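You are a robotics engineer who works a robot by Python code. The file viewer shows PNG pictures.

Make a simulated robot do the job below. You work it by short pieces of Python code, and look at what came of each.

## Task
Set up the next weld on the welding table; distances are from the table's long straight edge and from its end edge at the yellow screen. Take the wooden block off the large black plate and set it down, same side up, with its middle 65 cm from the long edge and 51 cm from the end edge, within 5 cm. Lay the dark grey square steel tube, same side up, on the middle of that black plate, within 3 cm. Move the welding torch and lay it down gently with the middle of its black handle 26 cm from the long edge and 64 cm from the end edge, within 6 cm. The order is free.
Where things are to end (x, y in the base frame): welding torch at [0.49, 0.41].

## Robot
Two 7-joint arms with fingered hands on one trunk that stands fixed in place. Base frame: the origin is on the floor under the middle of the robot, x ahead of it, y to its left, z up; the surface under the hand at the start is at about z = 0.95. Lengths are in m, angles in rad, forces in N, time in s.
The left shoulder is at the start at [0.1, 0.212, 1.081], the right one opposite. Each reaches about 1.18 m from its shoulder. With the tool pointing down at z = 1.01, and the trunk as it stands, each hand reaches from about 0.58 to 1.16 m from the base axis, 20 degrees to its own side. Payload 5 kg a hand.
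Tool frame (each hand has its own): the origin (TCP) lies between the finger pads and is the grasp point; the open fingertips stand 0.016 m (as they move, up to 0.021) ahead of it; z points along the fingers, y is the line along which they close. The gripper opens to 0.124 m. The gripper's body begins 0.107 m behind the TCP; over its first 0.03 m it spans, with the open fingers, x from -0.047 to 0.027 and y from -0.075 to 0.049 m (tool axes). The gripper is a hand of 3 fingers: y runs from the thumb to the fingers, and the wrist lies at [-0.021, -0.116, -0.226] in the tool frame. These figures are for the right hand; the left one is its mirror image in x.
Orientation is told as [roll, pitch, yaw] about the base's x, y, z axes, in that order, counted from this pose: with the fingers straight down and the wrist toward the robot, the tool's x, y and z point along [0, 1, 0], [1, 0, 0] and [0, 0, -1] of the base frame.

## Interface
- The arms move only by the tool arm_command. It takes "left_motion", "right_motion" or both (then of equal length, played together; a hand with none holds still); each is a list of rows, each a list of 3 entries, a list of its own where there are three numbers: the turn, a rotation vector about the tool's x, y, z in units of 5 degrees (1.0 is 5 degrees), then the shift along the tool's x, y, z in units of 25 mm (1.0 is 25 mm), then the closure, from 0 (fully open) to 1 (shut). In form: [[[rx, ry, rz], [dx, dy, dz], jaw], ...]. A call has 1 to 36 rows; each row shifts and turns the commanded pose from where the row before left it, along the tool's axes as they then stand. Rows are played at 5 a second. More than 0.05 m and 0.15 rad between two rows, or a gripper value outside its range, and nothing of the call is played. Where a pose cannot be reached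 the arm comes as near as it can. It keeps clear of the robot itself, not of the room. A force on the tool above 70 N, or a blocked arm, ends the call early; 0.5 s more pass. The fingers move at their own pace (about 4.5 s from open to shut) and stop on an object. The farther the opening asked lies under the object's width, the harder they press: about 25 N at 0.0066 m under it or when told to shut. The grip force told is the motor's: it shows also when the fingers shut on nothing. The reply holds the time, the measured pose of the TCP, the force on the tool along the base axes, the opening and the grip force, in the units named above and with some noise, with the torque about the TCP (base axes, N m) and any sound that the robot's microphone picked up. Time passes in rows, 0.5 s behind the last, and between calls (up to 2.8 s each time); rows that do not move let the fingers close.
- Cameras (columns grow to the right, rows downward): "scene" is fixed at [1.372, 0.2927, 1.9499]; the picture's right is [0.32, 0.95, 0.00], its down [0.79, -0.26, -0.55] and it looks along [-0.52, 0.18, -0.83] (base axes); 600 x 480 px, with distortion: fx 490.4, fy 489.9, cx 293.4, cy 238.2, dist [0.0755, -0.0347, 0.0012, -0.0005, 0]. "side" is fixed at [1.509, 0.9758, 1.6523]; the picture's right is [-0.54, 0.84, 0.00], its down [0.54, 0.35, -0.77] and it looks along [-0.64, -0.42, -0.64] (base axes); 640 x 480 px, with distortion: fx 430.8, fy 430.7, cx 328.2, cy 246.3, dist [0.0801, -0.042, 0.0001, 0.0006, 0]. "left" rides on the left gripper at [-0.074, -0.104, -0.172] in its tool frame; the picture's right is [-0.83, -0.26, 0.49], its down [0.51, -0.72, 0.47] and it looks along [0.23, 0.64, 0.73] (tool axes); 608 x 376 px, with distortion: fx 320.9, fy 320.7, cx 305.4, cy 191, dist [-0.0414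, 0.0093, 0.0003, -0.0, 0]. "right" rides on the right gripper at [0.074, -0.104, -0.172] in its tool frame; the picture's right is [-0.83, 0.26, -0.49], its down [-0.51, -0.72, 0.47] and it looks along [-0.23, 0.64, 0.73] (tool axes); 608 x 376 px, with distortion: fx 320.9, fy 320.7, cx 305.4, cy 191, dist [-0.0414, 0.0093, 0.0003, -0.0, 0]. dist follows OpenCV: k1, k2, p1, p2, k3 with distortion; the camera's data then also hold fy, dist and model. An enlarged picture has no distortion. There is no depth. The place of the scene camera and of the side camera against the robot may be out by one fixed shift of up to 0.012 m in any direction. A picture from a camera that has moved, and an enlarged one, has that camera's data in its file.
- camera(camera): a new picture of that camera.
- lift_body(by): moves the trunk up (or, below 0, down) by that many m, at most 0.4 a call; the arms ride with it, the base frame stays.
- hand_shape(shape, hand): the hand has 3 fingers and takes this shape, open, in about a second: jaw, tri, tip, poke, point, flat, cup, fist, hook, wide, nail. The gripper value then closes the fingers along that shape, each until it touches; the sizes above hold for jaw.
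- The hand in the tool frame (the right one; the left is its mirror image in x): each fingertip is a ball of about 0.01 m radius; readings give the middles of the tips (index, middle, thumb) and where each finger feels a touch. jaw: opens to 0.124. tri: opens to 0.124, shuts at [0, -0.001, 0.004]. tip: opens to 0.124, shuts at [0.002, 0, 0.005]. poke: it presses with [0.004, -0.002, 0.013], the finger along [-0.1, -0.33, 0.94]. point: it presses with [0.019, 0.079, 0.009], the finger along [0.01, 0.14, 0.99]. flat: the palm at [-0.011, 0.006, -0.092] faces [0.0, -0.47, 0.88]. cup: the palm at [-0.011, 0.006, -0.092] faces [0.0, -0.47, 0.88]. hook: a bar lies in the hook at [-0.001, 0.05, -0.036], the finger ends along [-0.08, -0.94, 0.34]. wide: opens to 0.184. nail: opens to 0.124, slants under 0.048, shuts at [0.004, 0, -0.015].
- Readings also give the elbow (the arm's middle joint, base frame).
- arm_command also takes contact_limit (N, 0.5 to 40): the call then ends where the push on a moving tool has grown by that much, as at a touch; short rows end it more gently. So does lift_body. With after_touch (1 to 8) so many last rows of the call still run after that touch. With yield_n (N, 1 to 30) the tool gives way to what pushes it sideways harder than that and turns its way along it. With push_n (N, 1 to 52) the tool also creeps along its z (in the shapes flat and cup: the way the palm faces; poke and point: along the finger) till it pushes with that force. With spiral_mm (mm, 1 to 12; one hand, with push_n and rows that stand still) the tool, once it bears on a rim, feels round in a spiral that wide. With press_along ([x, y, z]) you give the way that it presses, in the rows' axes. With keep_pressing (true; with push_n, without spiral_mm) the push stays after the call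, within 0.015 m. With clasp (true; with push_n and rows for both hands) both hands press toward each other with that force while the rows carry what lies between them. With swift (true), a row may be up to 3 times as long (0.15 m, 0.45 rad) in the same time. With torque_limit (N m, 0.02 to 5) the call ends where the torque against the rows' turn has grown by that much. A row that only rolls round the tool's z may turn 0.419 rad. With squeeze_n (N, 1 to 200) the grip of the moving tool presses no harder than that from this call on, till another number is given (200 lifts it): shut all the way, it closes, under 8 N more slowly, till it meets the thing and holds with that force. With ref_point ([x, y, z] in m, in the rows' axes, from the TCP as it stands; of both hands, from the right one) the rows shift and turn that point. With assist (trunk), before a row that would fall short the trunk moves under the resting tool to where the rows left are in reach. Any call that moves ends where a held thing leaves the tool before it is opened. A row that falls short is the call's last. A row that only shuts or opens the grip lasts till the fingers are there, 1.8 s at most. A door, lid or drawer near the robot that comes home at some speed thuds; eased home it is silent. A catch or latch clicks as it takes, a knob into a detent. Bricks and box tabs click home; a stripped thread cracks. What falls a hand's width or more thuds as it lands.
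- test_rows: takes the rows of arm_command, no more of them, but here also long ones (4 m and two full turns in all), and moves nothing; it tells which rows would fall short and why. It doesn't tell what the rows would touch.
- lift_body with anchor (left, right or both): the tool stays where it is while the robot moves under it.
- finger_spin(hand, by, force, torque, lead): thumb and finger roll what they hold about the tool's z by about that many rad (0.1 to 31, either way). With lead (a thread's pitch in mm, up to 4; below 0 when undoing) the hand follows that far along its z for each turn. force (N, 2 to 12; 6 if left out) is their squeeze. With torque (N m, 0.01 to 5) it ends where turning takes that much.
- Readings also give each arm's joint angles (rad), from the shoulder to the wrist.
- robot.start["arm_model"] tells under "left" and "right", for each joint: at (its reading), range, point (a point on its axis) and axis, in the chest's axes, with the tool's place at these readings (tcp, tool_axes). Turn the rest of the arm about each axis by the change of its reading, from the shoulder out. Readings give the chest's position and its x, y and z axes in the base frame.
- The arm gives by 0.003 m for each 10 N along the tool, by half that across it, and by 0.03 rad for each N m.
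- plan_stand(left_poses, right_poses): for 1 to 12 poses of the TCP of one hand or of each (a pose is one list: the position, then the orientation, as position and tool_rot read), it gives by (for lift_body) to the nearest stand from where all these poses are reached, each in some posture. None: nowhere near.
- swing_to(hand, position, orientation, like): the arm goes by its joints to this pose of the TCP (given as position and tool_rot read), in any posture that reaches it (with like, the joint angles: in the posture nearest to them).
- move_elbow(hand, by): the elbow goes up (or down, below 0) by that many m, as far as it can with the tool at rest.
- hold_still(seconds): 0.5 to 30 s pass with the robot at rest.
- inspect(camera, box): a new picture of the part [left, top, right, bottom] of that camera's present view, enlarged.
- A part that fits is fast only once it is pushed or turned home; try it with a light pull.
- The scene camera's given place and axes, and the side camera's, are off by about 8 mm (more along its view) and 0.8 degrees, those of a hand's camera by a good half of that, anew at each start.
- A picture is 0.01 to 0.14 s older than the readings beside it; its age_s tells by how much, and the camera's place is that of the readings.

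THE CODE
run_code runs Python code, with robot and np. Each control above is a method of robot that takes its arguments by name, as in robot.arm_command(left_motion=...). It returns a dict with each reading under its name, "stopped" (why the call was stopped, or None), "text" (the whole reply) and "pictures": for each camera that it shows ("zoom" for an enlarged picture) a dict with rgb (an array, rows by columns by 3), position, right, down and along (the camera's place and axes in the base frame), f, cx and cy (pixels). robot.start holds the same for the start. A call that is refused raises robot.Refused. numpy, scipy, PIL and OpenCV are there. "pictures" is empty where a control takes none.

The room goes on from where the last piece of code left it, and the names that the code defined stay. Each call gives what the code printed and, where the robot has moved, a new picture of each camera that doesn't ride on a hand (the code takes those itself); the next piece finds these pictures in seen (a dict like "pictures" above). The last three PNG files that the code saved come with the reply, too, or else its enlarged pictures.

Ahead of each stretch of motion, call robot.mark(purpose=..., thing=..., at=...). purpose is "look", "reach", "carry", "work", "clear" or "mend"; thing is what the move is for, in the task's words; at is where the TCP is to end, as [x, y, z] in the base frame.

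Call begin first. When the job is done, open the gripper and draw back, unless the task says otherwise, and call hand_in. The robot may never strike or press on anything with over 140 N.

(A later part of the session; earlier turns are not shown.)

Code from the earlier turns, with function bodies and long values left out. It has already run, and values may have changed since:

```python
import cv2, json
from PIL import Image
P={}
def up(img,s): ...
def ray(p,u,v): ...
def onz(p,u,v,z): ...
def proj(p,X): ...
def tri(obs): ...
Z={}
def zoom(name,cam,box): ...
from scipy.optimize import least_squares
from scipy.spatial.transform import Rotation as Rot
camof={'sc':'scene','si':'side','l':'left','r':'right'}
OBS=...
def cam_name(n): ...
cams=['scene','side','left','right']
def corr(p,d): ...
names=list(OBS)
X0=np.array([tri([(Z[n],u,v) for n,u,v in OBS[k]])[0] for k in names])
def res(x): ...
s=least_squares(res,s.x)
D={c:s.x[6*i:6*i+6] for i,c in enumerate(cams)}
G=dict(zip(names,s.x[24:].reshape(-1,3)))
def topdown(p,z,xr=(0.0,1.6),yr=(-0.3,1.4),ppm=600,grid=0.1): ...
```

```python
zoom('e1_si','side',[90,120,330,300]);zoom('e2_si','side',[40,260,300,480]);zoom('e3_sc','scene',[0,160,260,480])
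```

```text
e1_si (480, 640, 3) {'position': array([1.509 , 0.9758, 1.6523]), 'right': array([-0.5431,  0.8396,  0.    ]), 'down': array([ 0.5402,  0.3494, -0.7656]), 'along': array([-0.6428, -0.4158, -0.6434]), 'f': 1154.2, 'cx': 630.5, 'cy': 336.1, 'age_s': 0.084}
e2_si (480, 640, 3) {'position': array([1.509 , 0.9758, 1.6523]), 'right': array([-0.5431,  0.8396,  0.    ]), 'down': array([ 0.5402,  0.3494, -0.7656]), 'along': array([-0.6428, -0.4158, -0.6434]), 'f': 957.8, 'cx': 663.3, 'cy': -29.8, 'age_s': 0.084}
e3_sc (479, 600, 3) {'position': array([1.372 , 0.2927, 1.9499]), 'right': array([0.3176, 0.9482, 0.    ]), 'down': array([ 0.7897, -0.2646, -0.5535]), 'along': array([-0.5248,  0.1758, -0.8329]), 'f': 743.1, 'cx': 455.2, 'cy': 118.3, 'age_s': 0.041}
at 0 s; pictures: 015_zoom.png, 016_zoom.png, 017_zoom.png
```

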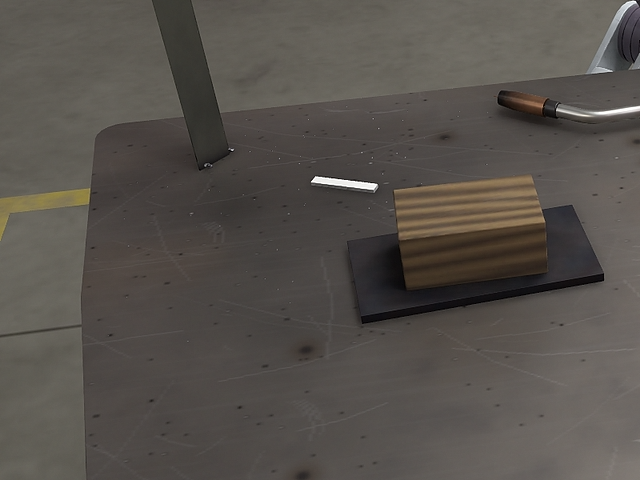

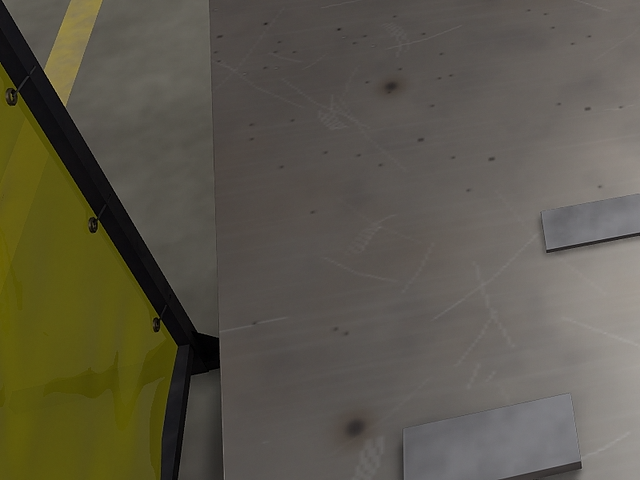

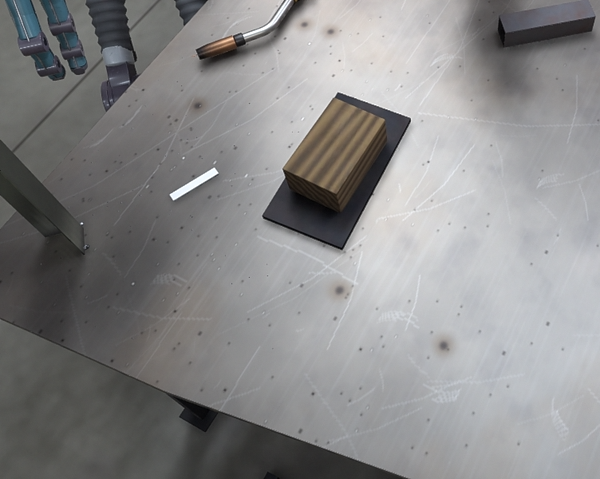

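```python
ZT=0.9468
def C(n): return corr(Z[n],D[cam_name(n)])
L=np.array([onz(C(n),u,v,ZT)[:2] for n,u,v in [('e1_si',130,123),('e1_si',300,104),('e1_si',480,86),('e1_si',630,71),('e3_sc',205,2),('e3_sc',110,109),('e3_sc',50,176),('w_sc',377,0),('w_sc',272,117),('w_sc',40,372),('side',600,116),('side',500,126)]])
print(L)
E=np.array([onz(C(n),u,v,ZT)[:2] for n,u,v in [('e1_si',95,145),('e1_si',90,200),('e1_si',81,295),('e1_si',83,380),('e1_si',86,478),('e2_si',209,2),('e2_si',216,230),('e2_si',224,478),('e3_sc',2,319),('e3_sc',165,391),('e3_sc',402,477)]])
print(E)
c=L.mean(0);u=np.linalg.svd(L-c)[2][0];u*=np.sign(u[1]);n=np.array([u[1],-u[0]])
print('long dir',u,'normal',n,(L-c)@n)
print('E in table coords',np.c_[(E-c)@n,(E-c)@u])
T=np.array([.49,.41]);print('torch goal',(T-c)@n,(T-c)@u)
for k in ['w1','w2','w3','wt']: print(k,(G[k][:2]-c)@n,(G[k][:2]-c)@u)
bc=np.mean([G[k] for k in ['bA','bB','bC','bD']],0);pc=np.mean([G[k] for k in ['pA','pB','pC','pD']],0);tc=np.mean([G[k] for k in ['tP','tQ','tR','tS']],0)
for k,v in dict(b=bc,p=pc,t=tc).items(): print(k,v,(v[:2]-c)@n,(v[:2]-c)@u)
Lc,Lu,Ln=c,u,n
```

```text
[[ 0.7849 -0.2216]
 [ 0.6387 -0.0801]
 [ 0.4802  0.0813]
 [ 0.3421  0.2219]
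 [ 0.3849  0.1702]
 [ 0.5691 -0.0083]
 [ 0.667  -0.1042]
 [ 0.0465  0.5089]
 [ 0.1831  0.3745]
 [ 0.4292  0.1293]
 [-0.4092  0.9711]
 [-0.1343  0.6781]]
[[ 0.8422 -0.2135]
 [ 0.923  -0.1174]
 [ 1.0398  0.0209]
 [ 1.1206  0.13  ]
 [ 1.1978  0.2353]
 [ 1.1156  0.1236]
 [ 1.304   0.3802]
 [ 1.4336  0.5573]
 [ 0.8767 -0.1742]
 [ 1.042   0.0236]
 [ 1.2365  0.2858]]
long dir [-0.7096  0.7046] normal [0.7046 0.7096] [ 0.0011 -0.0016  0.0013  0.0038 -0.0028  0.0004  0.0013 -0.0009  0.0001 -0.0006  0.0061 -0.0082]
E in table coords [[ 0.0472 -0.6723]
 [ 0.1723 -0.662 ]
 [ 0.3528 -0.6475]
 [ 0.4871 -0.6279]
 [ 0.6162 -0.6085]
 [ 0.479  -0.6289]
 [ 0.7939 -0.5817]
 [ 1.0108 -0.5489]
 [ 0.0994 -0.6692]
 [ 0.3563 -0.6471]
 [ 0.6794 -0.6004]]
torch goal 0.2414707002679113 0.016895107904772444
w1 0.13648798444329108 0.048328375369894004
w2 0.13212389562683166 0.11167489784290162
w3 0.12666809997142142 0.16362732819248957
wt 0.0643158378056296 -0.19752264075492193
b [0.7896 0.3184 1.0178] 0.38756853242667916 -0.2602319452582063
p [0.7899 0.3186 0.9562] 0.3879248264331721 -0.26036059617888324
t [0.6325 0.7246 0.9853] 0.5651568073821646 0.13742524653689941
at 0 s; pictures: none, as the robot has not moved
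```

```python
R0=np.array([[0,1,0],[1,0,0],[0,0,-1.]]).T
def Rof(rpy): return Rot.from_euler('xyz',rpy).as_matrix()@R0
def tab(nn,uu): return Lc+nn*Ln+uu*Lu
BG=tab(0.643,-0.105);WG=tab(0.252,0.0);print(BG,WG)
zoom('w2_sc','scene',[170,90,250,170]);zoom('w2_si','side',[330,125,430,190])
y45=np.radians(45)
W0=tab(0.13,0.12)
for h in ['left','right']:
    for nm,ps in dict(block=[[*bc[:2],0.985,0,0,y45],[*BG,0.975,0,0,y45]],tube=[[*tc[:2],0.97,0,0,-0.082],[*pc[:2],0.98,0,0,0.857]],torch=[[*W0,0.968,0,0,y45+.09],[*WG,0.968,0,0,y45+.09]],torchflip=[[*W0,0.968,0,0,y45+.09-np.pi],[*WG,0.968,0,0,y45+.09-np.pi]]).items():
        r=robot.plan_stand(**{h+'_poses':[list(map(float,p)) for p in ps]})
        print(h,nm,r['text'])
```

```text
[0.8594 0.609 ] [0.5094 0.4056]
w2_sc (479, 600, 3) {'position': array([1.372 , 0.2927, 1.9499]), 'right': array([0.3176, 0.9482, 0.    ]), 'down': array([ 0.7897, -0.2646, -0.5535]), 'along': array([-0.5248,  0.1758, -0.8329]), 'f': 2952.8, 'cx': 798.8, 'cy': 887.6, 'age_s': 0.041}
w2_si (480, 640, 3) {'position': array([1.509 , 0.9758, 1.6523]), 'right': array([-0.5431,  0.8396,  0.    ]), 'down': array([ 0.5402,  0.3494, -0.7656]), 'along': array([-0.6428, -0.4158, -0.6434]), 'f': 2772.5, 'cx': -11.5, 'cy': 808.3, 'age_s': 0.084}
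left block by: 0.0
left tube by: 0.0
left torch by: -0.2
left torchflip by: 0.0
right block by: None
right tube by: None
right torch by: 0.0
right torchflip by: None
at 0 s; pictures: scene, side, 018_zoom.png, 019_zoom.png
```

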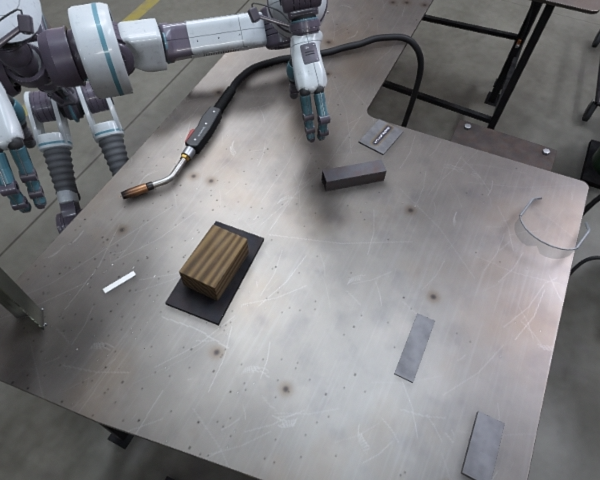

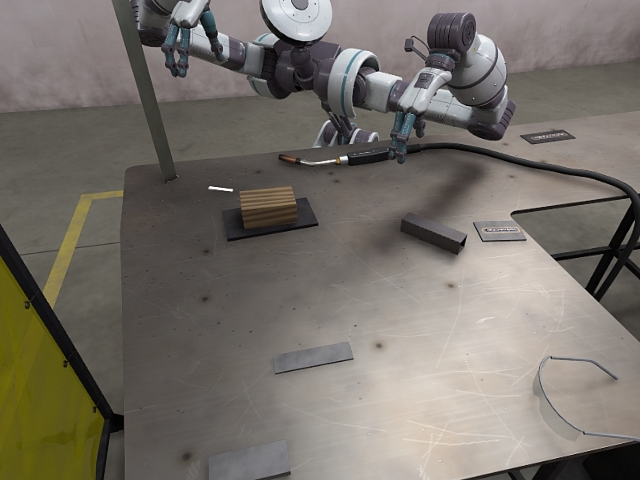

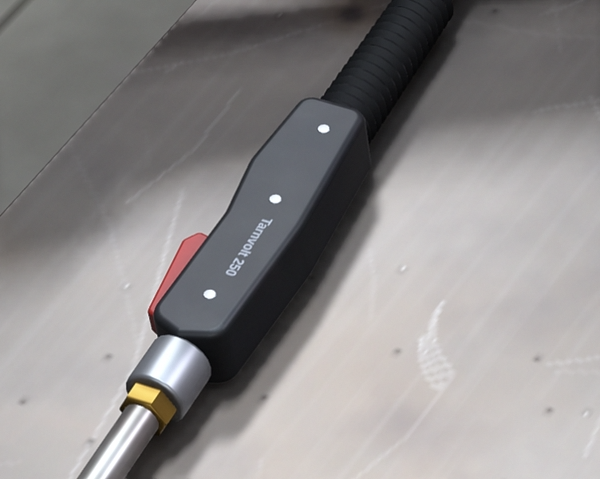

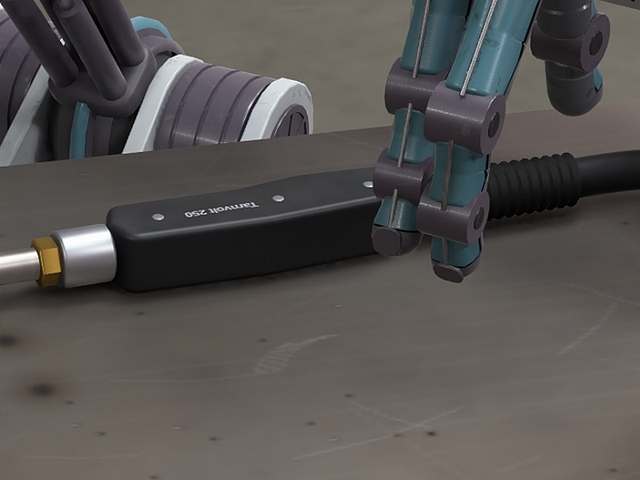

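```python
from scipy.spatial.transform import Slerp
from scipy.ndimage import gaussian_filter1d
last=robot.start
def pose(h,r=None):
    r=r or last
    return np.array(r[h+'_position']),Rof(r[h+'_tool_rot'])
def tips(h,r=None):
    r=r or last;p,R=pose(h,r);return p+np.array(r[h+'_fingertips'])@R.T
print(proj(C('w2_si'),tips('left')),proj(C('t_sc'),tips('left')))
def path(wps,step=0.04,rstep=0.12,blend=0.04,n=None,e0=0.25,e1=0.35):
    # wps: [x,y,z,roll,pitch,yaw,jaw]; rounded corners, eased ends
    W=np.array(wps,float)
    def dist(a,b): return max(np.linalg.norm(b[:3]-a[:3]),np.linalg.norm(b[3:6]-a[3:6])*step/rstep,1e-9)
    bl=np.broadcast_to(blend,(max(len(W)-2,0),))
    pts=[W[0]]
    for i in range(1,len(W)-1):
        d0=np.linalg.norm(W[i,:3]-W[i-1,:3]);d1=np.linalg.norm(W[i+1,:3]-W[i,:3])
        a=W[i]+(W[i-1]-W[i])*min(bl[i-1]/d0,.5 if i>1 else .7);b=W[i]+(W[i+1]-W[i])*min(bl[i-1]/d1,.5 if i<len(W)-2 else .7)
        for t in np.linspace(0,1,25): pts.append((1-t)**2*a+2*t*(1-t)*W[i]+t*t*b)
    pts.append(W[-1]);pts=np.array(pts)
    S=np.r_[0,np.cumsum([dist(a,b) for a,b in zip(pts[:-1],pts[1:])])]
    t=np.linspace(0,1,400);v=np.minimum(1,np.minimum(.15+t/e0,.15+(1-t)/e1));cs=np.r_[0,np.cumsum(v[1:])];cs/=cs[-1]
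    if n is None: n=int(np.ceil(S[-1]/step/v.mean()))
    ss=np.interp(np.arange(n+1)/n,t,cs)*S[-1]
    return np.array([np.interp(ss,S,pts[:,j]) for j in range(7)]).T
def rows(Q):
    out=[]
    for a,b in zip(Q[:-1],Q[1:]):
        Ra,Rb=Rof(a[3:6]),Rof(b[3:6])
        rv=Rot.from_matrix(Ra.T@Rb).as_rotvec()/np.radians(5)
        out.append([rv.tolist(),(Ra.T@(b[:3]-a[:3])/0.025).tolist(),float(np.clip(b[6],0,1))])
    return out
def cur(h,jaw): return [*last[h+'_position'],*last[h+'_tool_rot'],jaw]
def still(jaw,n=1): return [[[0,0,0],[0,0,0],jaw]]*n
def show(r,h):
    print('t',r['time'],'stopped:',r['stopped'])
    print('\n'.join(l for l in r['text'].split('\n') if not l.startswith('right' if h=='left' else 'left' if h=='right' else '#')))
yb=np.radians(45.0);yt=np.radians(-4.7);yp=np.radians(49.1)
route=[cur('left',0),[*bc[:2],1.09,0,0,yb,0],[*bc[:2],.992,0,0,yb,0],[*bc[:2],1.06,0,0,yb,0],[*BG,1.06,0,0,yb,0],[*BG,.982,0,0,yb,0],[*BG,1.08,0,0,yb,0],[*tc[:2],1.07,0,0,yt,0],[*tc[:2],.972,0,0,yt,0],[*tc[:2],1.07,0,0,yt,0],[*pc[:2],1.07,0,0,yp,0],[*pc[:2],.98,0,0,yp,0],[*pc[:2],1.08,0,0,yp,0],[.72,.72,1.17,0,0,.3,0]]
print(robot.test_rows(left_motion=rows(np.array(route)))['text'])
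route=[cur('right',0),[*W0,1.08,0,0,y45+.09,0],[*W0,.97,0,0,y45+.09,0],[*W0,1.02,0,0,y45+.09,0],[*WG,1.02,0,0,y45+.09,0],[*WG,.97,0,0,y45+.09,0],[*WG,1.12,0,0,y45+.09,0]]
print(robot.test_rows(right_motion=rows(np.array(route)))['text'])
```

```text
[[398.1132 218.211 ]
 [456.6427 240.193 ]
 [572.5295  78.2339]] [[  46.9187  110.5751]
 [ 103.0351  102.4547]
 [ -41.1373 -114.2327]]
every row is in reach
left fingertips at the last pose, as now bent (base frame): [[0.791, 0.732, 1.165], [0.784, 0.756, 1.165], [0.652, 0.699, 1.168]]
every row is in reach
right fingertips at the last pose, as now bent (base frame): [[0.549, 0.466, 1.115], [0.569, 0.451, 1.114], [0.465, 0.35, 1.117]]
at 0 s; pictures: scene, side
```

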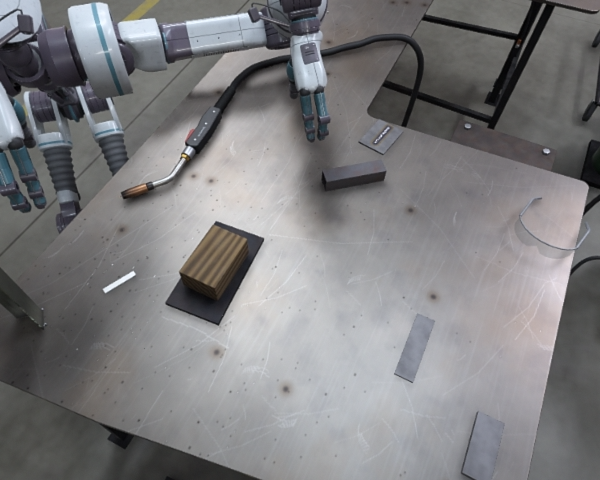

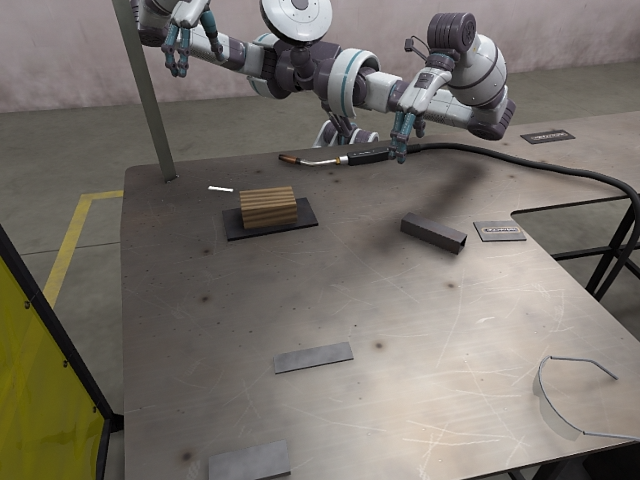

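```python
tp=tips('left')
KN=[('w2_si',tp[0],(395,234)),('w2_si',tp[1],(453,257)),('t_sc',tp[0],(53,122)),('t_sc',tp[1],(108,113))]
def res2(x):
    DD={c:x[6*i:6*i+6] for i,c in enumerate(cams)}
    r=list(res(x))
    for n_,X,uv in KN: r+=list((proj(corr(Z[n_],DD[cam_name(n_)]),X)-uv)/6)
    return np.array(r)
s=least_squares(res2,s.x)
D={c:s.x[6*i:6*i+6] for i,c in enumerate(cams)};G=dict(zip(names,s.x[24:].reshape(-1,3)))
bc=np.mean([G[k] for k in ['bA','bB','bC','bD']],0);pc=np.mean([G[k] for k in ['pA','pB','pC','pD']],0);tc=np.mean([G[k] for k in ['tP','tQ','tR','tS']],0)
print(s.cost,D,bc,pc,tc,G['spot1'],G['w1'],G['w2'],G['w3'])
AM=robot.start['arm_model']
def fk(h,q,r=None):
    r=r or last;m=AM[h];Rc=np.array(r['chest axes']).T;pc_=np.array(r['chest position'])
    R=np.eye(3);t=np.zeros(3);pts=[]
    for a,p,ax,qq in zip(m['at'],m['point'],m['axis'],q):
        p=np.array(p);pts.append(R@p+t)
        Ri=Rot.from_rotvec(np.array(ax)*(qq-a)).as_matrix();t=t+R@(p-Ri@p);R=R@Ri
    return pc_+Rc@(R@np.array(m['tcp'])+t),Rc@R@np.array(m['tool_axes']).T,pc_+np.array(pts)@Rc.T
def sim(h,Q):
    q=np.array(last[h+'_joint angles']);out=[]
    for a,b in zip(Q[:-1],Q[1:]):
        for t in np.linspace(0,1,12)[1:]:
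            w=a+(b-a)*t
            def e(q):
                p,R,_=fk(h,q);return np.r_[p-w[:3],Rot.from_matrix(R@Rof(w[3:6]).T).as_rotvec()]
            for _ in range(3):
                e0=e(q);J=np.array([(e(q+1e-5*np.eye(7)[i])-e0)/1e-5 for i in range(7)]).T;q=q-np.linalg.pinv(J)@e0
        pts=fk(h,q)[2];print(b[:3],'q',np.round(q,2),'elbow',pts[3],'wrist',pts[5])
sim('right',np.array(route))
routeL=[cur('left',0),[*bc[:2],1.09,0,0,yb,0],[*bc[:2],.992,0,0,yb,0],[*BG,.982,0,0,yb,0],[*tc[:2],.972,0,0,yt,0],[*pc[:2],.98,0,0,yp,0],[.72,.72,1.17,0,0,.3,0]]
sim('left',np.array(routeL))
```

```text
19.866632647604632 {'scene': array([ 0.0016, -0.0022,  0.0018,  0.0138, -0.0102, -0.0011]), 'side': array([-0.0027, -0.0039, -0.0053, -0.0063,  0.0056, -0.0041]), 'left': array([ 0.0009, -0.0005,  0.0037,  0.0018,  0.0023,  0.0051]), 'right': array([-0.0059,  0.0018,  0.0031, -0.0007,  0.0026,  0.0049])} [0.7871 0.3184 1.0219] [0.7873 0.3186 0.9605] [0.6297 0.7234 0.9898] [0.488  0.3271 0.9511] [0.3918 0.3571 0.9843] [0.3438 0.3985 0.9864] [0.3031 0.4311 0.9853]
[0.3383 0.4035 1.08  ] q [ 2.53 -0.25 -1.23  1.91 -1.82  1.55 -1.81] elbow [ 0.5275 -0.0603  1.2364] wrist [0.2805 0.301  1.3054]
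[0.3383 0.4035 0.97  ] q [ 2.43 -0.26 -1.41  2.   -1.97  1.48 -1.71] elbow [ 0.5417 -0.0567  1.1845] wrist [0.2805 0.301  1.1954]
[0.3383 0.4035 1.02  ] q [ 2.47 -0.25 -1.32  1.97 -1.9   1.51 -1.75] elbow [ 0.5362 -0.0589  1.2083] wrist [0.2805 0.301  1.2454]
[0.5094 0.4056 1.02  ] q [ 2.4  -0.12 -1.37  1.75 -1.9   1.37 -2.1 ] elbow [ 0.5611 -0.1209  1.177 ] wrist [0.4516 0.303  1.2454]
[0.5094 0.4056 0.97  ] q [ 2.35 -0.11 -1.43  1.78 -1.97  1.34 -2.06] elbow [ 0.5662 -0.1227  1.1506] wrist [0.4516 0.303  1.1954]
[0.5094 0.4056 1.12  ] q [ 2.5  -0.14 -1.25  1.65 -1.78  1.44 -2.18] elbow [ 0.5456 -0.1139  1.2286] wrist [0.4516 0.303  1.3454]
[0.7871 0.3184 1.09  ] q [ 0.09  2.48  0.63  1.78  1.62 -1.29  1.61] elbow [0.3258 0.4897 1.3987] wrist [0.69   0.2516 1.3154]
[0.7871 0.3184 0.992 ] q [-0.    2.47  0.58  1.86  1.49 -1.2   1.76] elbow [0.3535 0.4946 1.3724] wrist [0.69   0.2517 1.2174]
[0.8594 0.609  0.982 ] q [-0.09  2.23  0.49  1.4   1.51 -1.02  1.18] elbow [0.3283 0.5776 1.2887] wrist [0.7624 0.5423 1.2074]
[0.6297 0.7234 0.972 ] q [ 0.52  1.38  0.58  1.6   1.48 -1.39 -0.15] elbow [0.1216 0.6845 1.0083] wrist [0.5161 0.7541 1.1975]
[0.7873 0.3186 0.98  ] q [-0.04  2.46  0.61  1.86  1.48 -1.25  1.83] elbow [0.3645 0.4945 1.3626] wrist [0.6953 0.2451 1.2054]
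[0.72 0.72 1.17] q [ 0.33  1.94  0.56  1.31  1.71 -1.25  0.25] elbow [0.1872 0.6494 1.2537] wrist [0.6031 0.7062 1.3954]
at 0 s; pictures: none, as the robot has not moved
```

```python
ZT=0.951
CMD={}
def go(h,wps,extra=(),pk={},**kw):
    global last
    Q=path([CMD[h]]+[list(w) for w in wps],**pk)
    r=robot.arm_command(**{h+'_motion':rows(Q)+list(extra)},**kw);last=r
    jaw=extra[-1][2] if len(extra) else Q[-1][6]
    CMD[h]=[*Q[-1][:6],jaw] if not r['stopped'] else cur(h,jaw)
    print(len(Q)-1,'rows');show(r,h);return r
CMD['left']=[0.5645,0.6023,1.1557,0,0,0,0];CMD['right']=[0.691,0.0568,1.2854,0,0,0,0]
robot.mark(purpose='reach',thing='wooden block',at=[float(bc[0]),float(bc[1]),0.995])
r=go('left',[[*bc[:2],1.12,0,0,yb,0],[*bc[:2],1.06,0,0,yb,0]],pk=dict(blend=0.08))
def snap(c,pts=None,s=1.6):
    p=robot.camera(camera=c)['pictures'][c];Z[c]=p
    im=up(p['rgb'],s)
    if pts is not None:
        q=corr(p,D[c]) if c in('scene','side') else p
        for u,v in proj(q,np.array(pts)): cv2.drawMarker(im,(int((u+.5)*s),int((v+.5)*s)),(255,0,0),0,9)
    Image.fromarray(im).save(c+'_s.png');return p
snap('left',[G[k] for k in ['bA','bB','bC','bD','pA','pB','pC','pD']])
```

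```text
13 rows
t 3.2 stopped: None
time: 3.2
left_position: [0.7866, 0.3172, 1.0584]
left_tool_rot: [-0.002, 0.002, 0.785]
left_contact_force: [-0.1, 0.3, -0.7]
left_torque: [0.03, 0.0, 0.02]
left_opening: 0.1238
left_gripper_force: 0.2
left_shape: jaw
left_fingertips: [[-0.0091, 0.0703, 0.004], [0.0158, 0.0718, 0.0054], [-0.0003, -0.0717, 0.0015]]
left_joint angles: [-0.012, 2.4, 0.742, 1.81, 1.511, -1.356, 1.651]
left_elbow: [0.3432, 0.5156, 1.3608]
left joints allow a turn about the tool's z of: [3.491, -1.047]
trunk travel left (down, up): [-0.27, 0.294]
chest position: [0.0836, -0.0002, 1.0931]
chest axes: [[0.8051, 0.0, -0.5931], [0.0001, 1.0, 0.0002], [0.5931, -0.0002, 0.8051]]
at 3 s; pictures: scene, side, left_s.png
```

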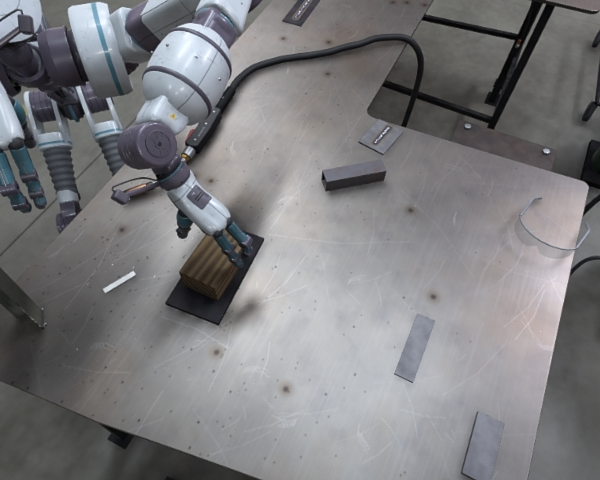

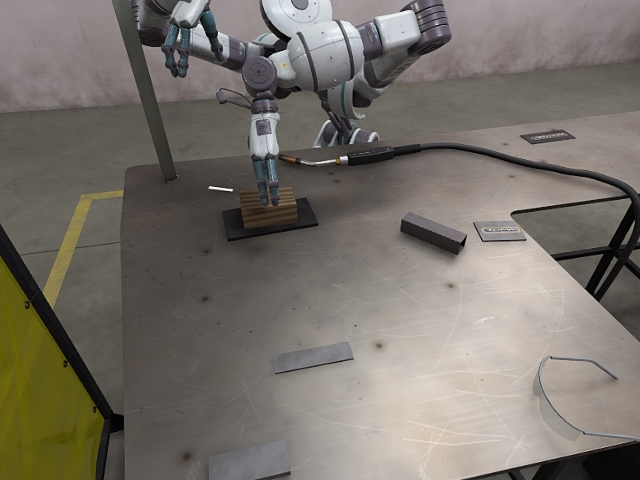

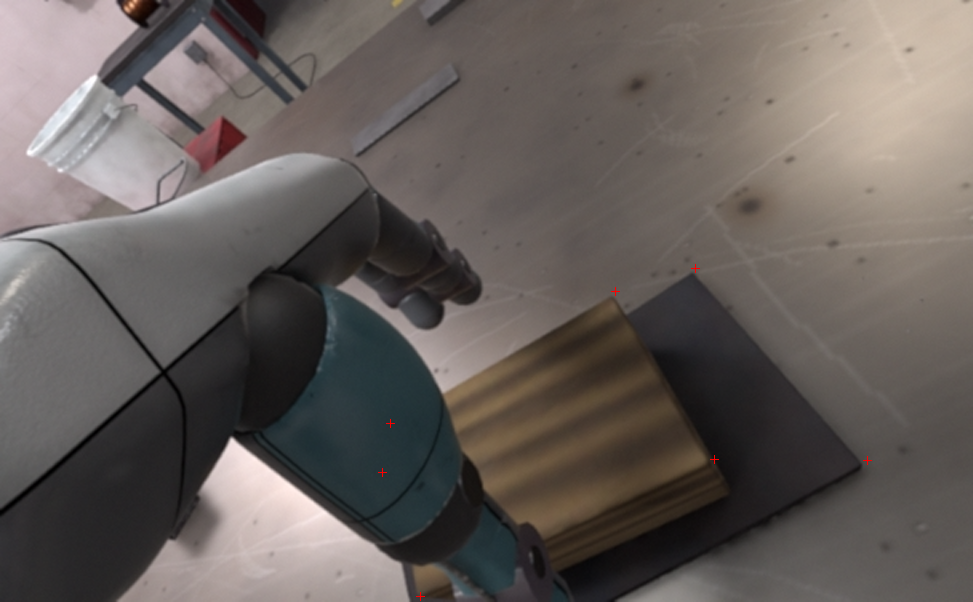

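```python
r=go('left',[[*bc[:2],0.996,0,0,yb,0.05]],extra=still(1.0,1),pk=dict(step=0.022),squeeze_n=25)
snap('left')
```

```text
4 rows
t 6.1 stopped: None
time: 6.1
left_position: [0.7886, 0.3193, 0.9945]
left_tool_rot: [-0.002, 0.002, 0.785]
left_contact_force: [-0.4, 1.1, 0.0]
left_torque: [-0.02, 0.01, 0.01]
left_opening: 0.0844
left_gripper_force: 24.7
left_shape: jaw
left_fingertips: [[-0.0079, 0.0529, 0.0046], [0.0149, 0.053, 0.0049], [0.0002, -0.0511, 0.0044]]
left_touch: [[-0.0091, 0.0467, 0.0048], [0.0147, 0.0472, 0.0049], [0.0003, -0.0431, 0.0041]]
left_joint angles: [-0.072, 2.393, 0.702, 1.861, 1.438, -1.295, 1.74]
left_elbow: [0.3603, 0.5218, 1.3432]
left joints allow a turn about the tool's z of: [3.665, -1.396]
trunk travel left (down, up): [-0.27, 0.294]
chest position: [0.0837, 0.0, 1.0931]
chest axes: [[0.8051, 0.0, -0.5932], [0.0, 1.0, 0.0], [0.5932, 0.0, 0.8051]]
at 6 s; pictures: scene, side, left_s.png
```

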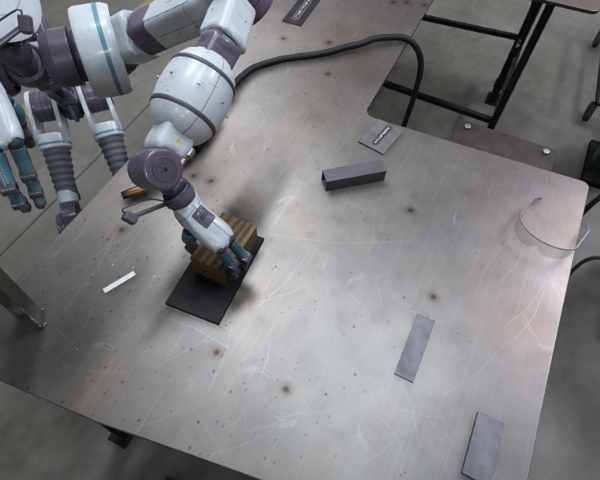

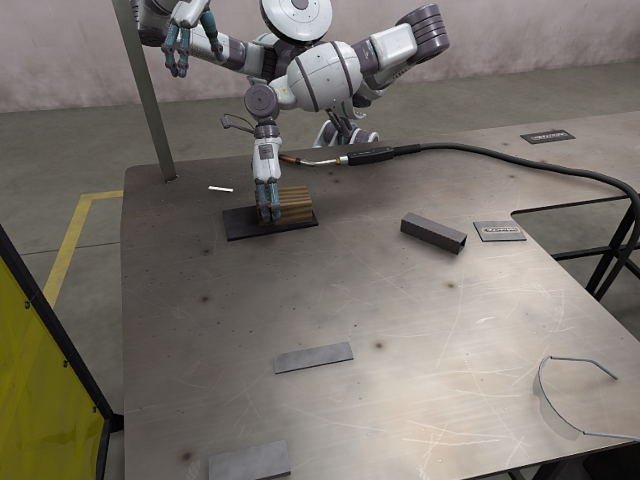

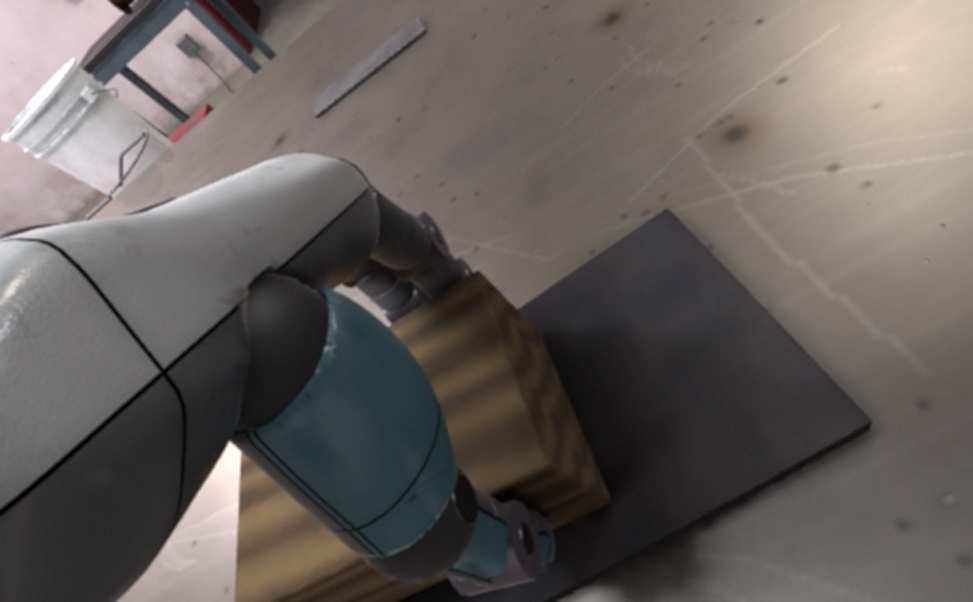

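```python
zoom('b2_sc','scene',[150,195,280,325]);zoom('b2_si','side',[210,165,330,255]);zoom('b2_r','right',[0,110,230,300])
```

```text
b2_sc (479, 600, 3) {'position': array([1.372 , 0.2927, 1.9499]), 'right': array([0.3176, 0.9482, 0.    ]), 'down': array([ 0.7897, -0.2646, -0.5535]), 'along': array([-0.5248,  0.1758, -0.8329]), 'f': 1808.1, 'cx': 587.0, 'cy': 159.3, 'age_s': 0.098}
b2_si (480, 640, 3) {'position': array([1.509 , 0.9758, 1.6523]), 'right': array([-0.5431,  0.8396,  0.    ]), 'down': array([ 0.5402,  0.3494, -0.7656]), 'along': array([-0.6428, -0.4158, -0.6434]), 'f': 2302.3, 'cx': 629.3, 'cy': 433.2, 'age_s': 0.074}
b2_r (378, 608, 3) {'position': array([0.5878, 0.1291, 1.4568]), 'right': array([ 0.2615, -0.83  ,  0.4925]), 'down': array([-0.7205, -0.5074, -0.4726]), 'along': array([ 0.6422, -0.2313, -0.7308]), 'f': 615.9, 'cx': 620.2, 'cy': 161.0, 'age_s': 0.023}
at 6 s; pictures: 038_zoom.png, 039_zoom.png, 040_zoom.png
```

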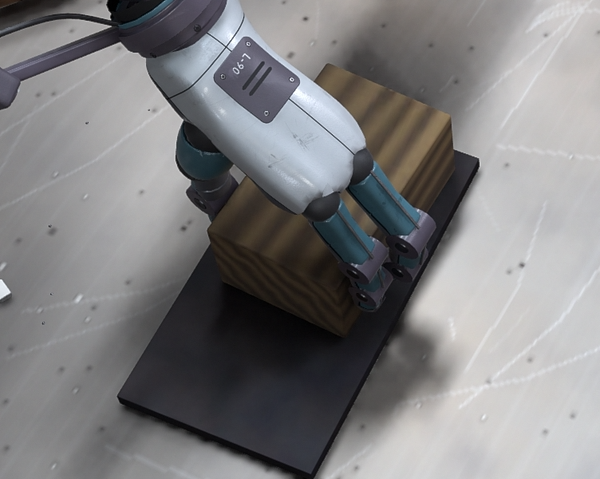

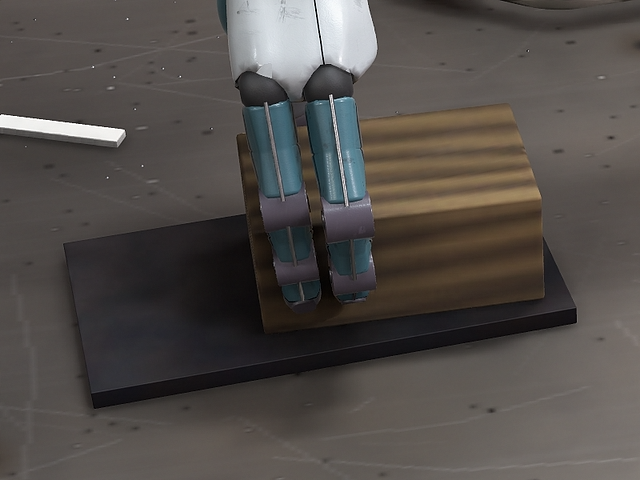

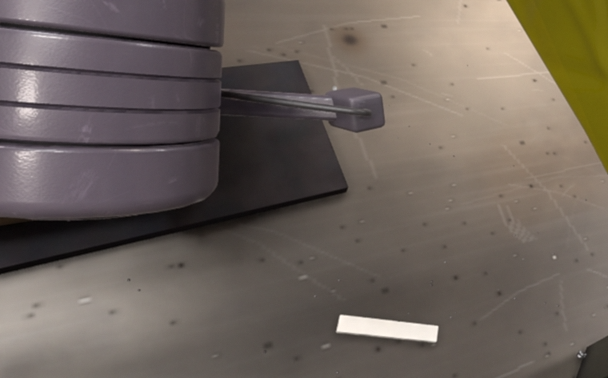

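```python
A=tri([(C('b2_sc'),328,63),(C('b2_si'),508,103)]);B=tri([(C('b2_sc'),452,116),(C('b2_si'),541,197)]);Dd=tri([(C('b2_sc'),207,232),(C('b2_si'),237,135)])
print(A,B,Dd)
bc2=(B[0]+Dd[0])/2;print(bc2,bc2-bc,np.degrees(np.arctan2(*(B[0]-A[0])[[1,0]])))
robot.mark(purpose='mend',thing='wooden block',at=[float(bc2[0]),float(bc2[1]),0.996])
c0=CMD['left'][:6]+[0.1]
Q=path([c0,[*bc2[:2],0.996,0,0,yb,0.1]],step=0.018)
r=robot.arm_command(left_motion=still(0.1)+rows(Q));last=r;CMD['left']=list(Q[-1]);show(r,'left')
zoom('b3_si','side',[210,165,330,255])
```

```text
(array([0.6798, 0.3661, 1.0226]), [0.0001, 0.0001]) (array([0.7431, 0.4296, 1.0228]), [0.0002, 0.0002]) (array([0.7781, 0.2672, 1.0217]), [0.0004, 0.0004])
[0.7606 0.3484 1.0222] [-0.0265  0.03    0.0004] 45.12386229837167
t 8.3 stopped: None
time: 8.3
left_position: [0.7614, 0.349, 0.9961]
left_tool_rot: [-0.008, 0.001, 0.784]
left_contact_force: [0.0, 0.1, -0.4]
left_torque: [0.01, -0.01, 0.0]
left_opening: 0.112
left_gripper_force: 0.1
left_shape: jaw
left_fingertips: [[-0.0087, 0.0652, 0.004], [0.0155, 0.066, 0.0054], [0.0002, -0.0663, 0.0041]]
left_joint angles: [-0.016, 2.313, 0.665, 1.927, 1.407, -1.304, 1.724]
left_elbow: [0.3303, 0.5498, 1.3329]
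left joints allow a turn about the tool's z of: [4.189, -1.571]
trunk travel left (down, up): [-0.27, 0.294]
chest position: [0.0835, 0.0002, 1.0931]
chest axes: [[0.8052, -0.0003, -0.593], [0.0002, 1.0, -0.0002], [0.593, 0.0001, 0.8052]]
b3_si (480, 640, 3) {'position': array([1.509 , 0.9758, 1.6523]), 'right': array([-0.5431,  0.8396,  0.    ]), 'down': array([ 0.5402,  0.3494, -0.7656]), 'along': array([-0.6428, -0.4158, -0.6434]), 'f': 2302.3, 'cx': 629.3, 'cy': 433.2, 'age_s': 0.079}
at 8 s; pictures: scene, side, 042_zoom.png
```

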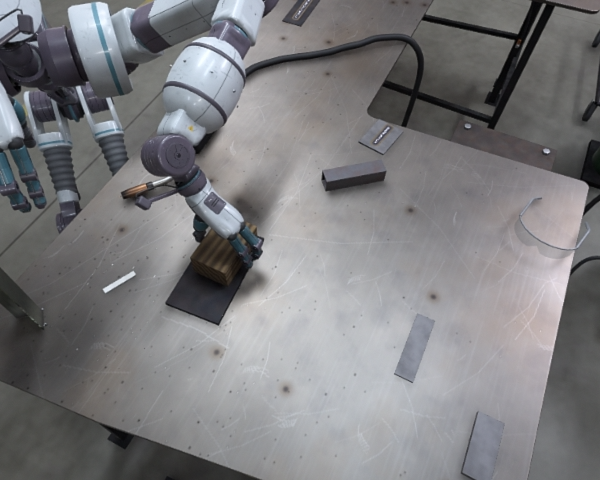

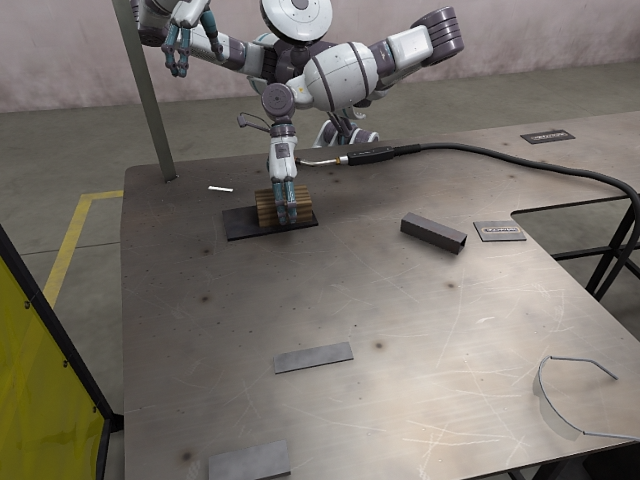

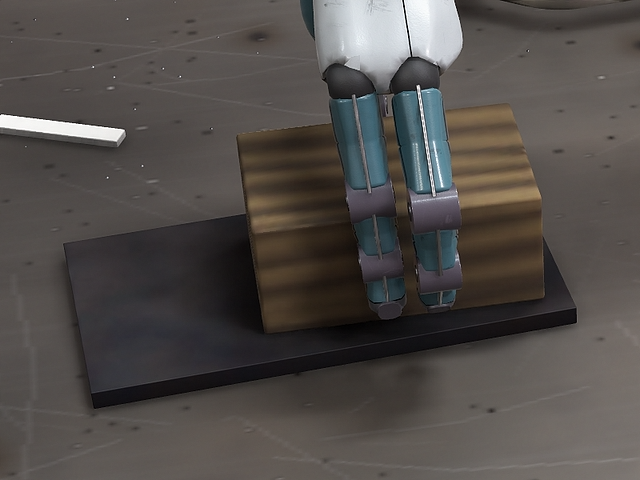

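```python
robot.mark(purpose='reach',thing='wooden block',at=[float(bc2[0]),float(bc2[1]),0.996])
r=robot.arm_command(left_motion=still(1.0));last=r;CMD['left'][6]=1.0;show(r,'left')
zoom('b3_si','side',[210,165,330,255])
# goals again with the refined calibration
L=np.array([onz(C(n),u,v,ZT)[:2] for n,u,v in [('e1_si',130,123),('e1_si',300,104),('e1_si',480,86),('e1_si',630,71),('e3_sc',205,2),('e3_sc',110,109),('e3_sc',50,176),('w_sc',377,0),('w_sc',272,117),('w_sc',40,372),('side',600,116),('side',500,126)]])
Lc=L.mean(0);BG=tab(0.644,-0.105);WG=tab(0.253,0.0);print(BG,WG)
```

```text
t 10.3 stopped: None
time: 10.3
left_position: [0.7614, 0.3486, 0.9962]
left_tool_rot: [-0.002, 0.001, 0.784]
left_contact_force: [1.9, -0.8, 0.3]
left_mean force: [0.39, -0.07, -0.09]
left_torque: [-0.02, 0.05, -0.04]
left_opening: 0.0841
left_gripper_force: 25.4
left_shape: jaw
left_fingertips: [[-0.0097, 0.0509, 0.0047], [0.0154, 0.051, 0.0057], [0.0006, -0.0533, 0.0046]]
left_touch: [[-0.0092, 0.0443, 0.0048], [0.0154, 0.0445, 0.0048], [0.0002, -0.0459, 0.004]]
left_joint angles: [-0.016, 2.314, 0.665, 1.927, 1.407, -1.306, 1.723]
left_elbow: [0.3303, 0.5498, 1.3329]
left joints allow a turn about the tool's z of: [4.189, -1.571]
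trunk travel left (down, up): [-0.27, 0.294]
chest position: [0.0839, 0.0, 1.0931]
chest axes: [[0.805, 0.0, -0.5933], [0.0, 1.0, 0.0], [0.5933, 0.0, 0.805]]
b3_si (480, 640, 3) {'position': array([1.509 , 0.9758, 1.6523]), 'right': array([-0.5431,  0.8396,  0.    ]), 'down': array([ 0.5402,  0.3494, -0.7656]), 'along': array([-0.6428, -0.4158, -0.6434]), 'f': 2302.3, 'cx': 629.3, 'cy': 433.2, 'age_s': 0.099}
[0.8574 0.6095] [0.5074 0.406 ]
at 10 s; pictures: scene, side, 045_zoom.png
```

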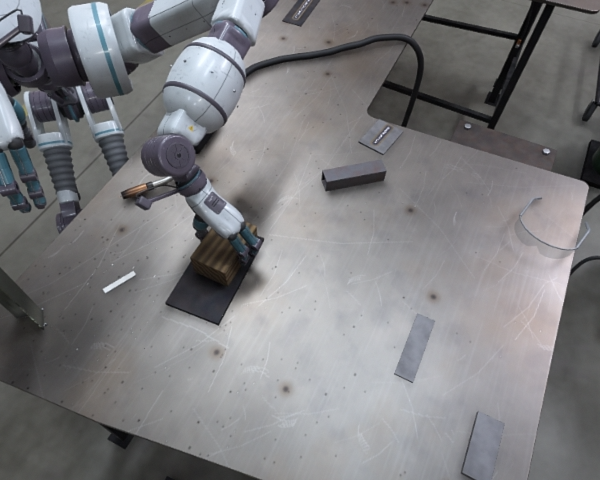

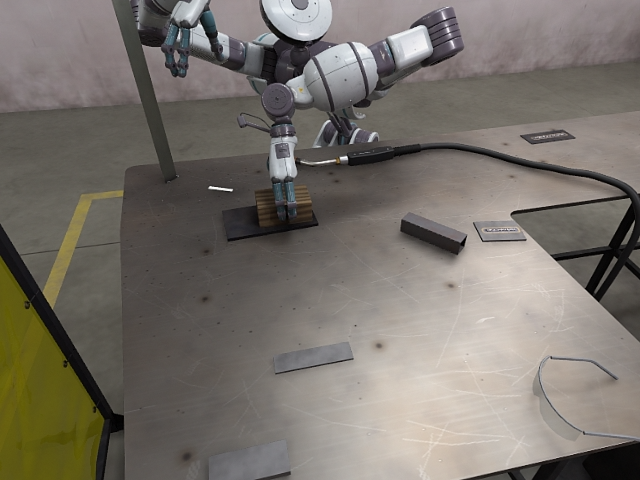

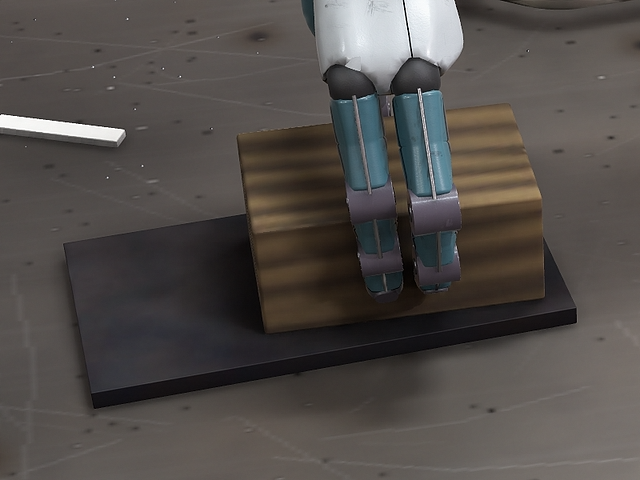

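```python
robot.mark(purpose='carry',thing='wooden block',at=[float(BG[0]),float(BG[1]),0.986])
r=go('left',[[*bc2[:2],1.05,0,0,yb,1],[*BG,1.05,0,0,yb,1],[*BG,1.0,0,0,yb,1]],pk=dict(step=0.034,blend=0.04))
zoom('b4_si','side',[280,220,440,340])
```

```text
14 rows
t 14.2 stopped: None
time: 14.2
left_position: [0.859, 0.61, 1.0006]
left_tool_rot: [-0.002, 0.001, 0.784]
left_contact_force: [-0.2, -0.4, -4.7]
left_torque: [0.02, -0.01, 0.03]
left_opening: 0.0841
left_gripper_force: 24.9
left_shape: jaw
left_fingertips: [[-0.0097, 0.0509, 0.0047], [0.0154, 0.051, 0.0057], [0.0006, -0.0533, 0.0046]]
left_touch: [[-0.0094, 0.044, 0.0046], [0.015, 0.0439, 0.0049], [-0.0004, -0.0462, 0.0039]]
left_joint angles: [-0.136, 2.176, 0.637, 1.388, 1.445, -1.11, 1.147]
left_elbow: [0.3238, 0.5939, 1.2698]
left joints allow a turn about the tool's z of: [2.094, -1.571]
trunk travel left (down, up): [-0.27, 0.294]
chest position: [0.0849, 0.0007, 1.0919]
chest axes: [[0.8045, -0.0001, -0.5939], [0.0, 1.0, -0.0003], [0.5939, 0.0002, 0.8045]]
b4_si (480, 640, 3) {'position': array([1.509 , 0.9758, 1.6523]), 'right': array([-0.5431,  0.8396,  0.    ]), 'down': array([ 0.5402,  0.3494, -0.7656]), 'along': array([-0.6428, -0.4158, -0.6434]), 'f': 1729.0, 'cx': 193.4, 'cy': 105.4, 'age_s': 0.075}
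at 14 s; pictures: scene, side, 048_zoom.png
```

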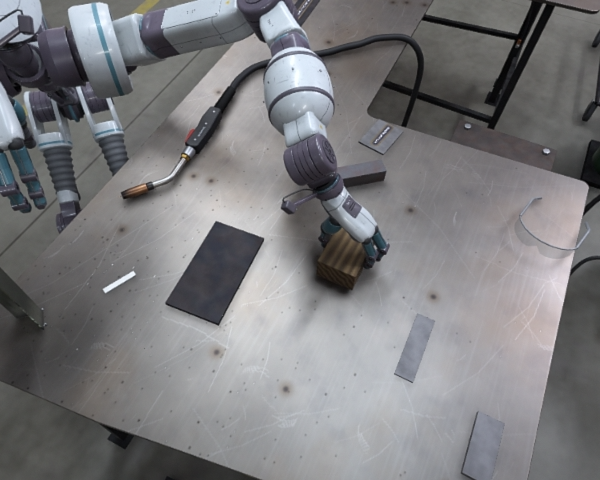

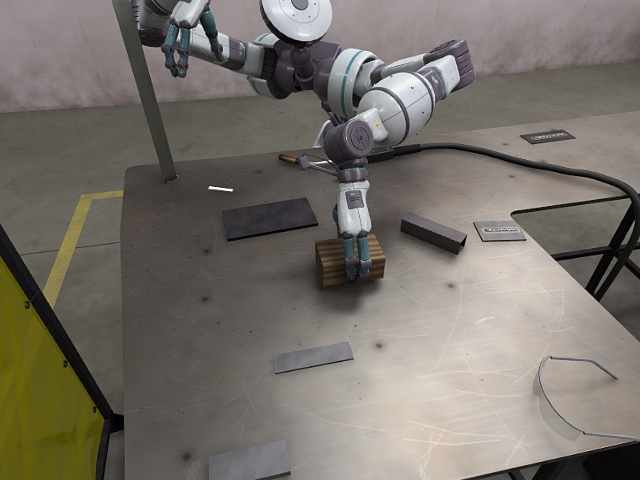

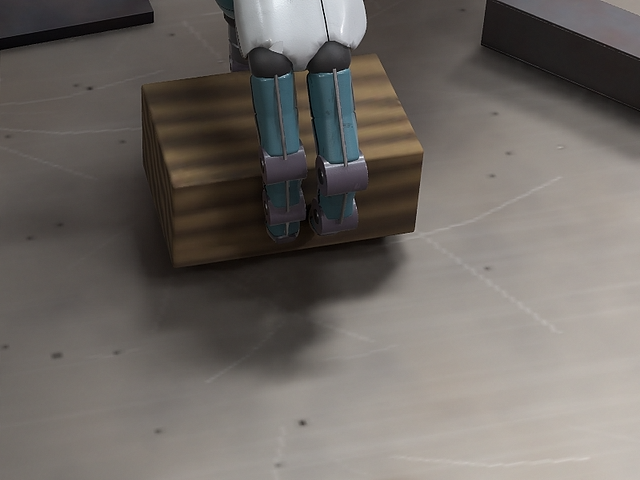

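```python
def lower(h,d,lim=4,stepz=0.004):
    global last
    n=int(np.ceil(d/stepz));a=np.array(CMD[h]);Q=np.array([a+np.r_[0,0,-d*i/n,0,0,0,0] for i in range(n+1)])
    r=robot.arm_command(**{h+'_motion':rows(Q)},contact_limit=lim);last=r
    CMD[h]=list(Q[-1])
    if r['stopped']: CMD[h][2]=r[h+'_position'][2]
    show(r,h);return r
r=lower('left',0.017)
routeL=[CMD['left'],[*BG,1.06,0,0,yb,0],[*tc[:2],1.06,0,0,yt,0],[*tc[:2],.976,0,0,yt,0],[*pc[:2],.985,0,0,yp,0]]
sim('left',np.array(routeL))
```

```text
t 16.0 stopped: stopped in row 5 (left hand): the force on the tool changed by as much as was asked; the commanded pose now lies on the row's line, as far along as the tool got
time: 16.0
left_position: [0.8579, 0.6092, 0.9858]
left_tool_rot: [-0.002, 0.001, 0.784]
left_contact_force: [0.4, -0.1, -4.1]
left_torque: [-0.03, -0.02, 0.03]
left_opening: 0.0841
left_gripper_force: 25.2
left_shape: jaw
left_fingertips: [[-0.0097, 0.0509, 0.0047], [0.0154, 0.051, 0.0057], [0.0006, -0.0533, 0.0046]]
left_touch: [[-0.0084, 0.0435, 0.0047], [0.015, 0.0437, 0.0053], [-0.0005, -0.0459, 0.0039]]
left_joint angles: [-0.148, 2.171, 0.63, 1.398, 1.433, -1.094, 1.164]
left_elbow: [0.3228, 0.593, 1.2633]
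left joints allow a turn about the tool's z of: [2.094, -1.571]
trunk travel left (down, up): [-0.27, 0.294]
chest position: [0.0849, 0.0007, 1.0919]
chest axes: [[0.8046, -0.0002, -0.5939], [0.0, 1.0, -0.0003], [0.5939, 0.0002, 0.8046]]
stopped in row 5 (left hand): the force on the tool changed by as much as was asked; the commanded pose now lies on the row's line, as far along as the tool got
[0.8574 0.6095 1.06  ] q [-0.08  2.2   0.66  1.34  1.5  -1.18  1.08] elbow [0.3194 0.586  1.2871] wrist [0.7604 0.5427 1.2854]
[0.6297 0.7234 1.06  ] q [ 0.37  1.54  0.76  1.53  1.6  -1.42 -0.13] elbow [0.1283 0.6914 1.0805] wrist [0.5161 0.7541 1.2855]
[0.6297 0.7234 0.976 ] q [ 0.33  1.43  0.72  1.6   1.53 -1.34 -0.15] elbow [0.1132 0.6893 1.0288] wrist [0.5161 0.7541 1.2015]
[0.7873 0.3186 0.985 ] q [-0.1   2.4   0.72  1.86  1.43 -1.34  1.81] elbow [0.369  0.5176 1.3354] wrist [0.6953 0.2451 1.2104]
at 16 s; pictures: scene, side
```

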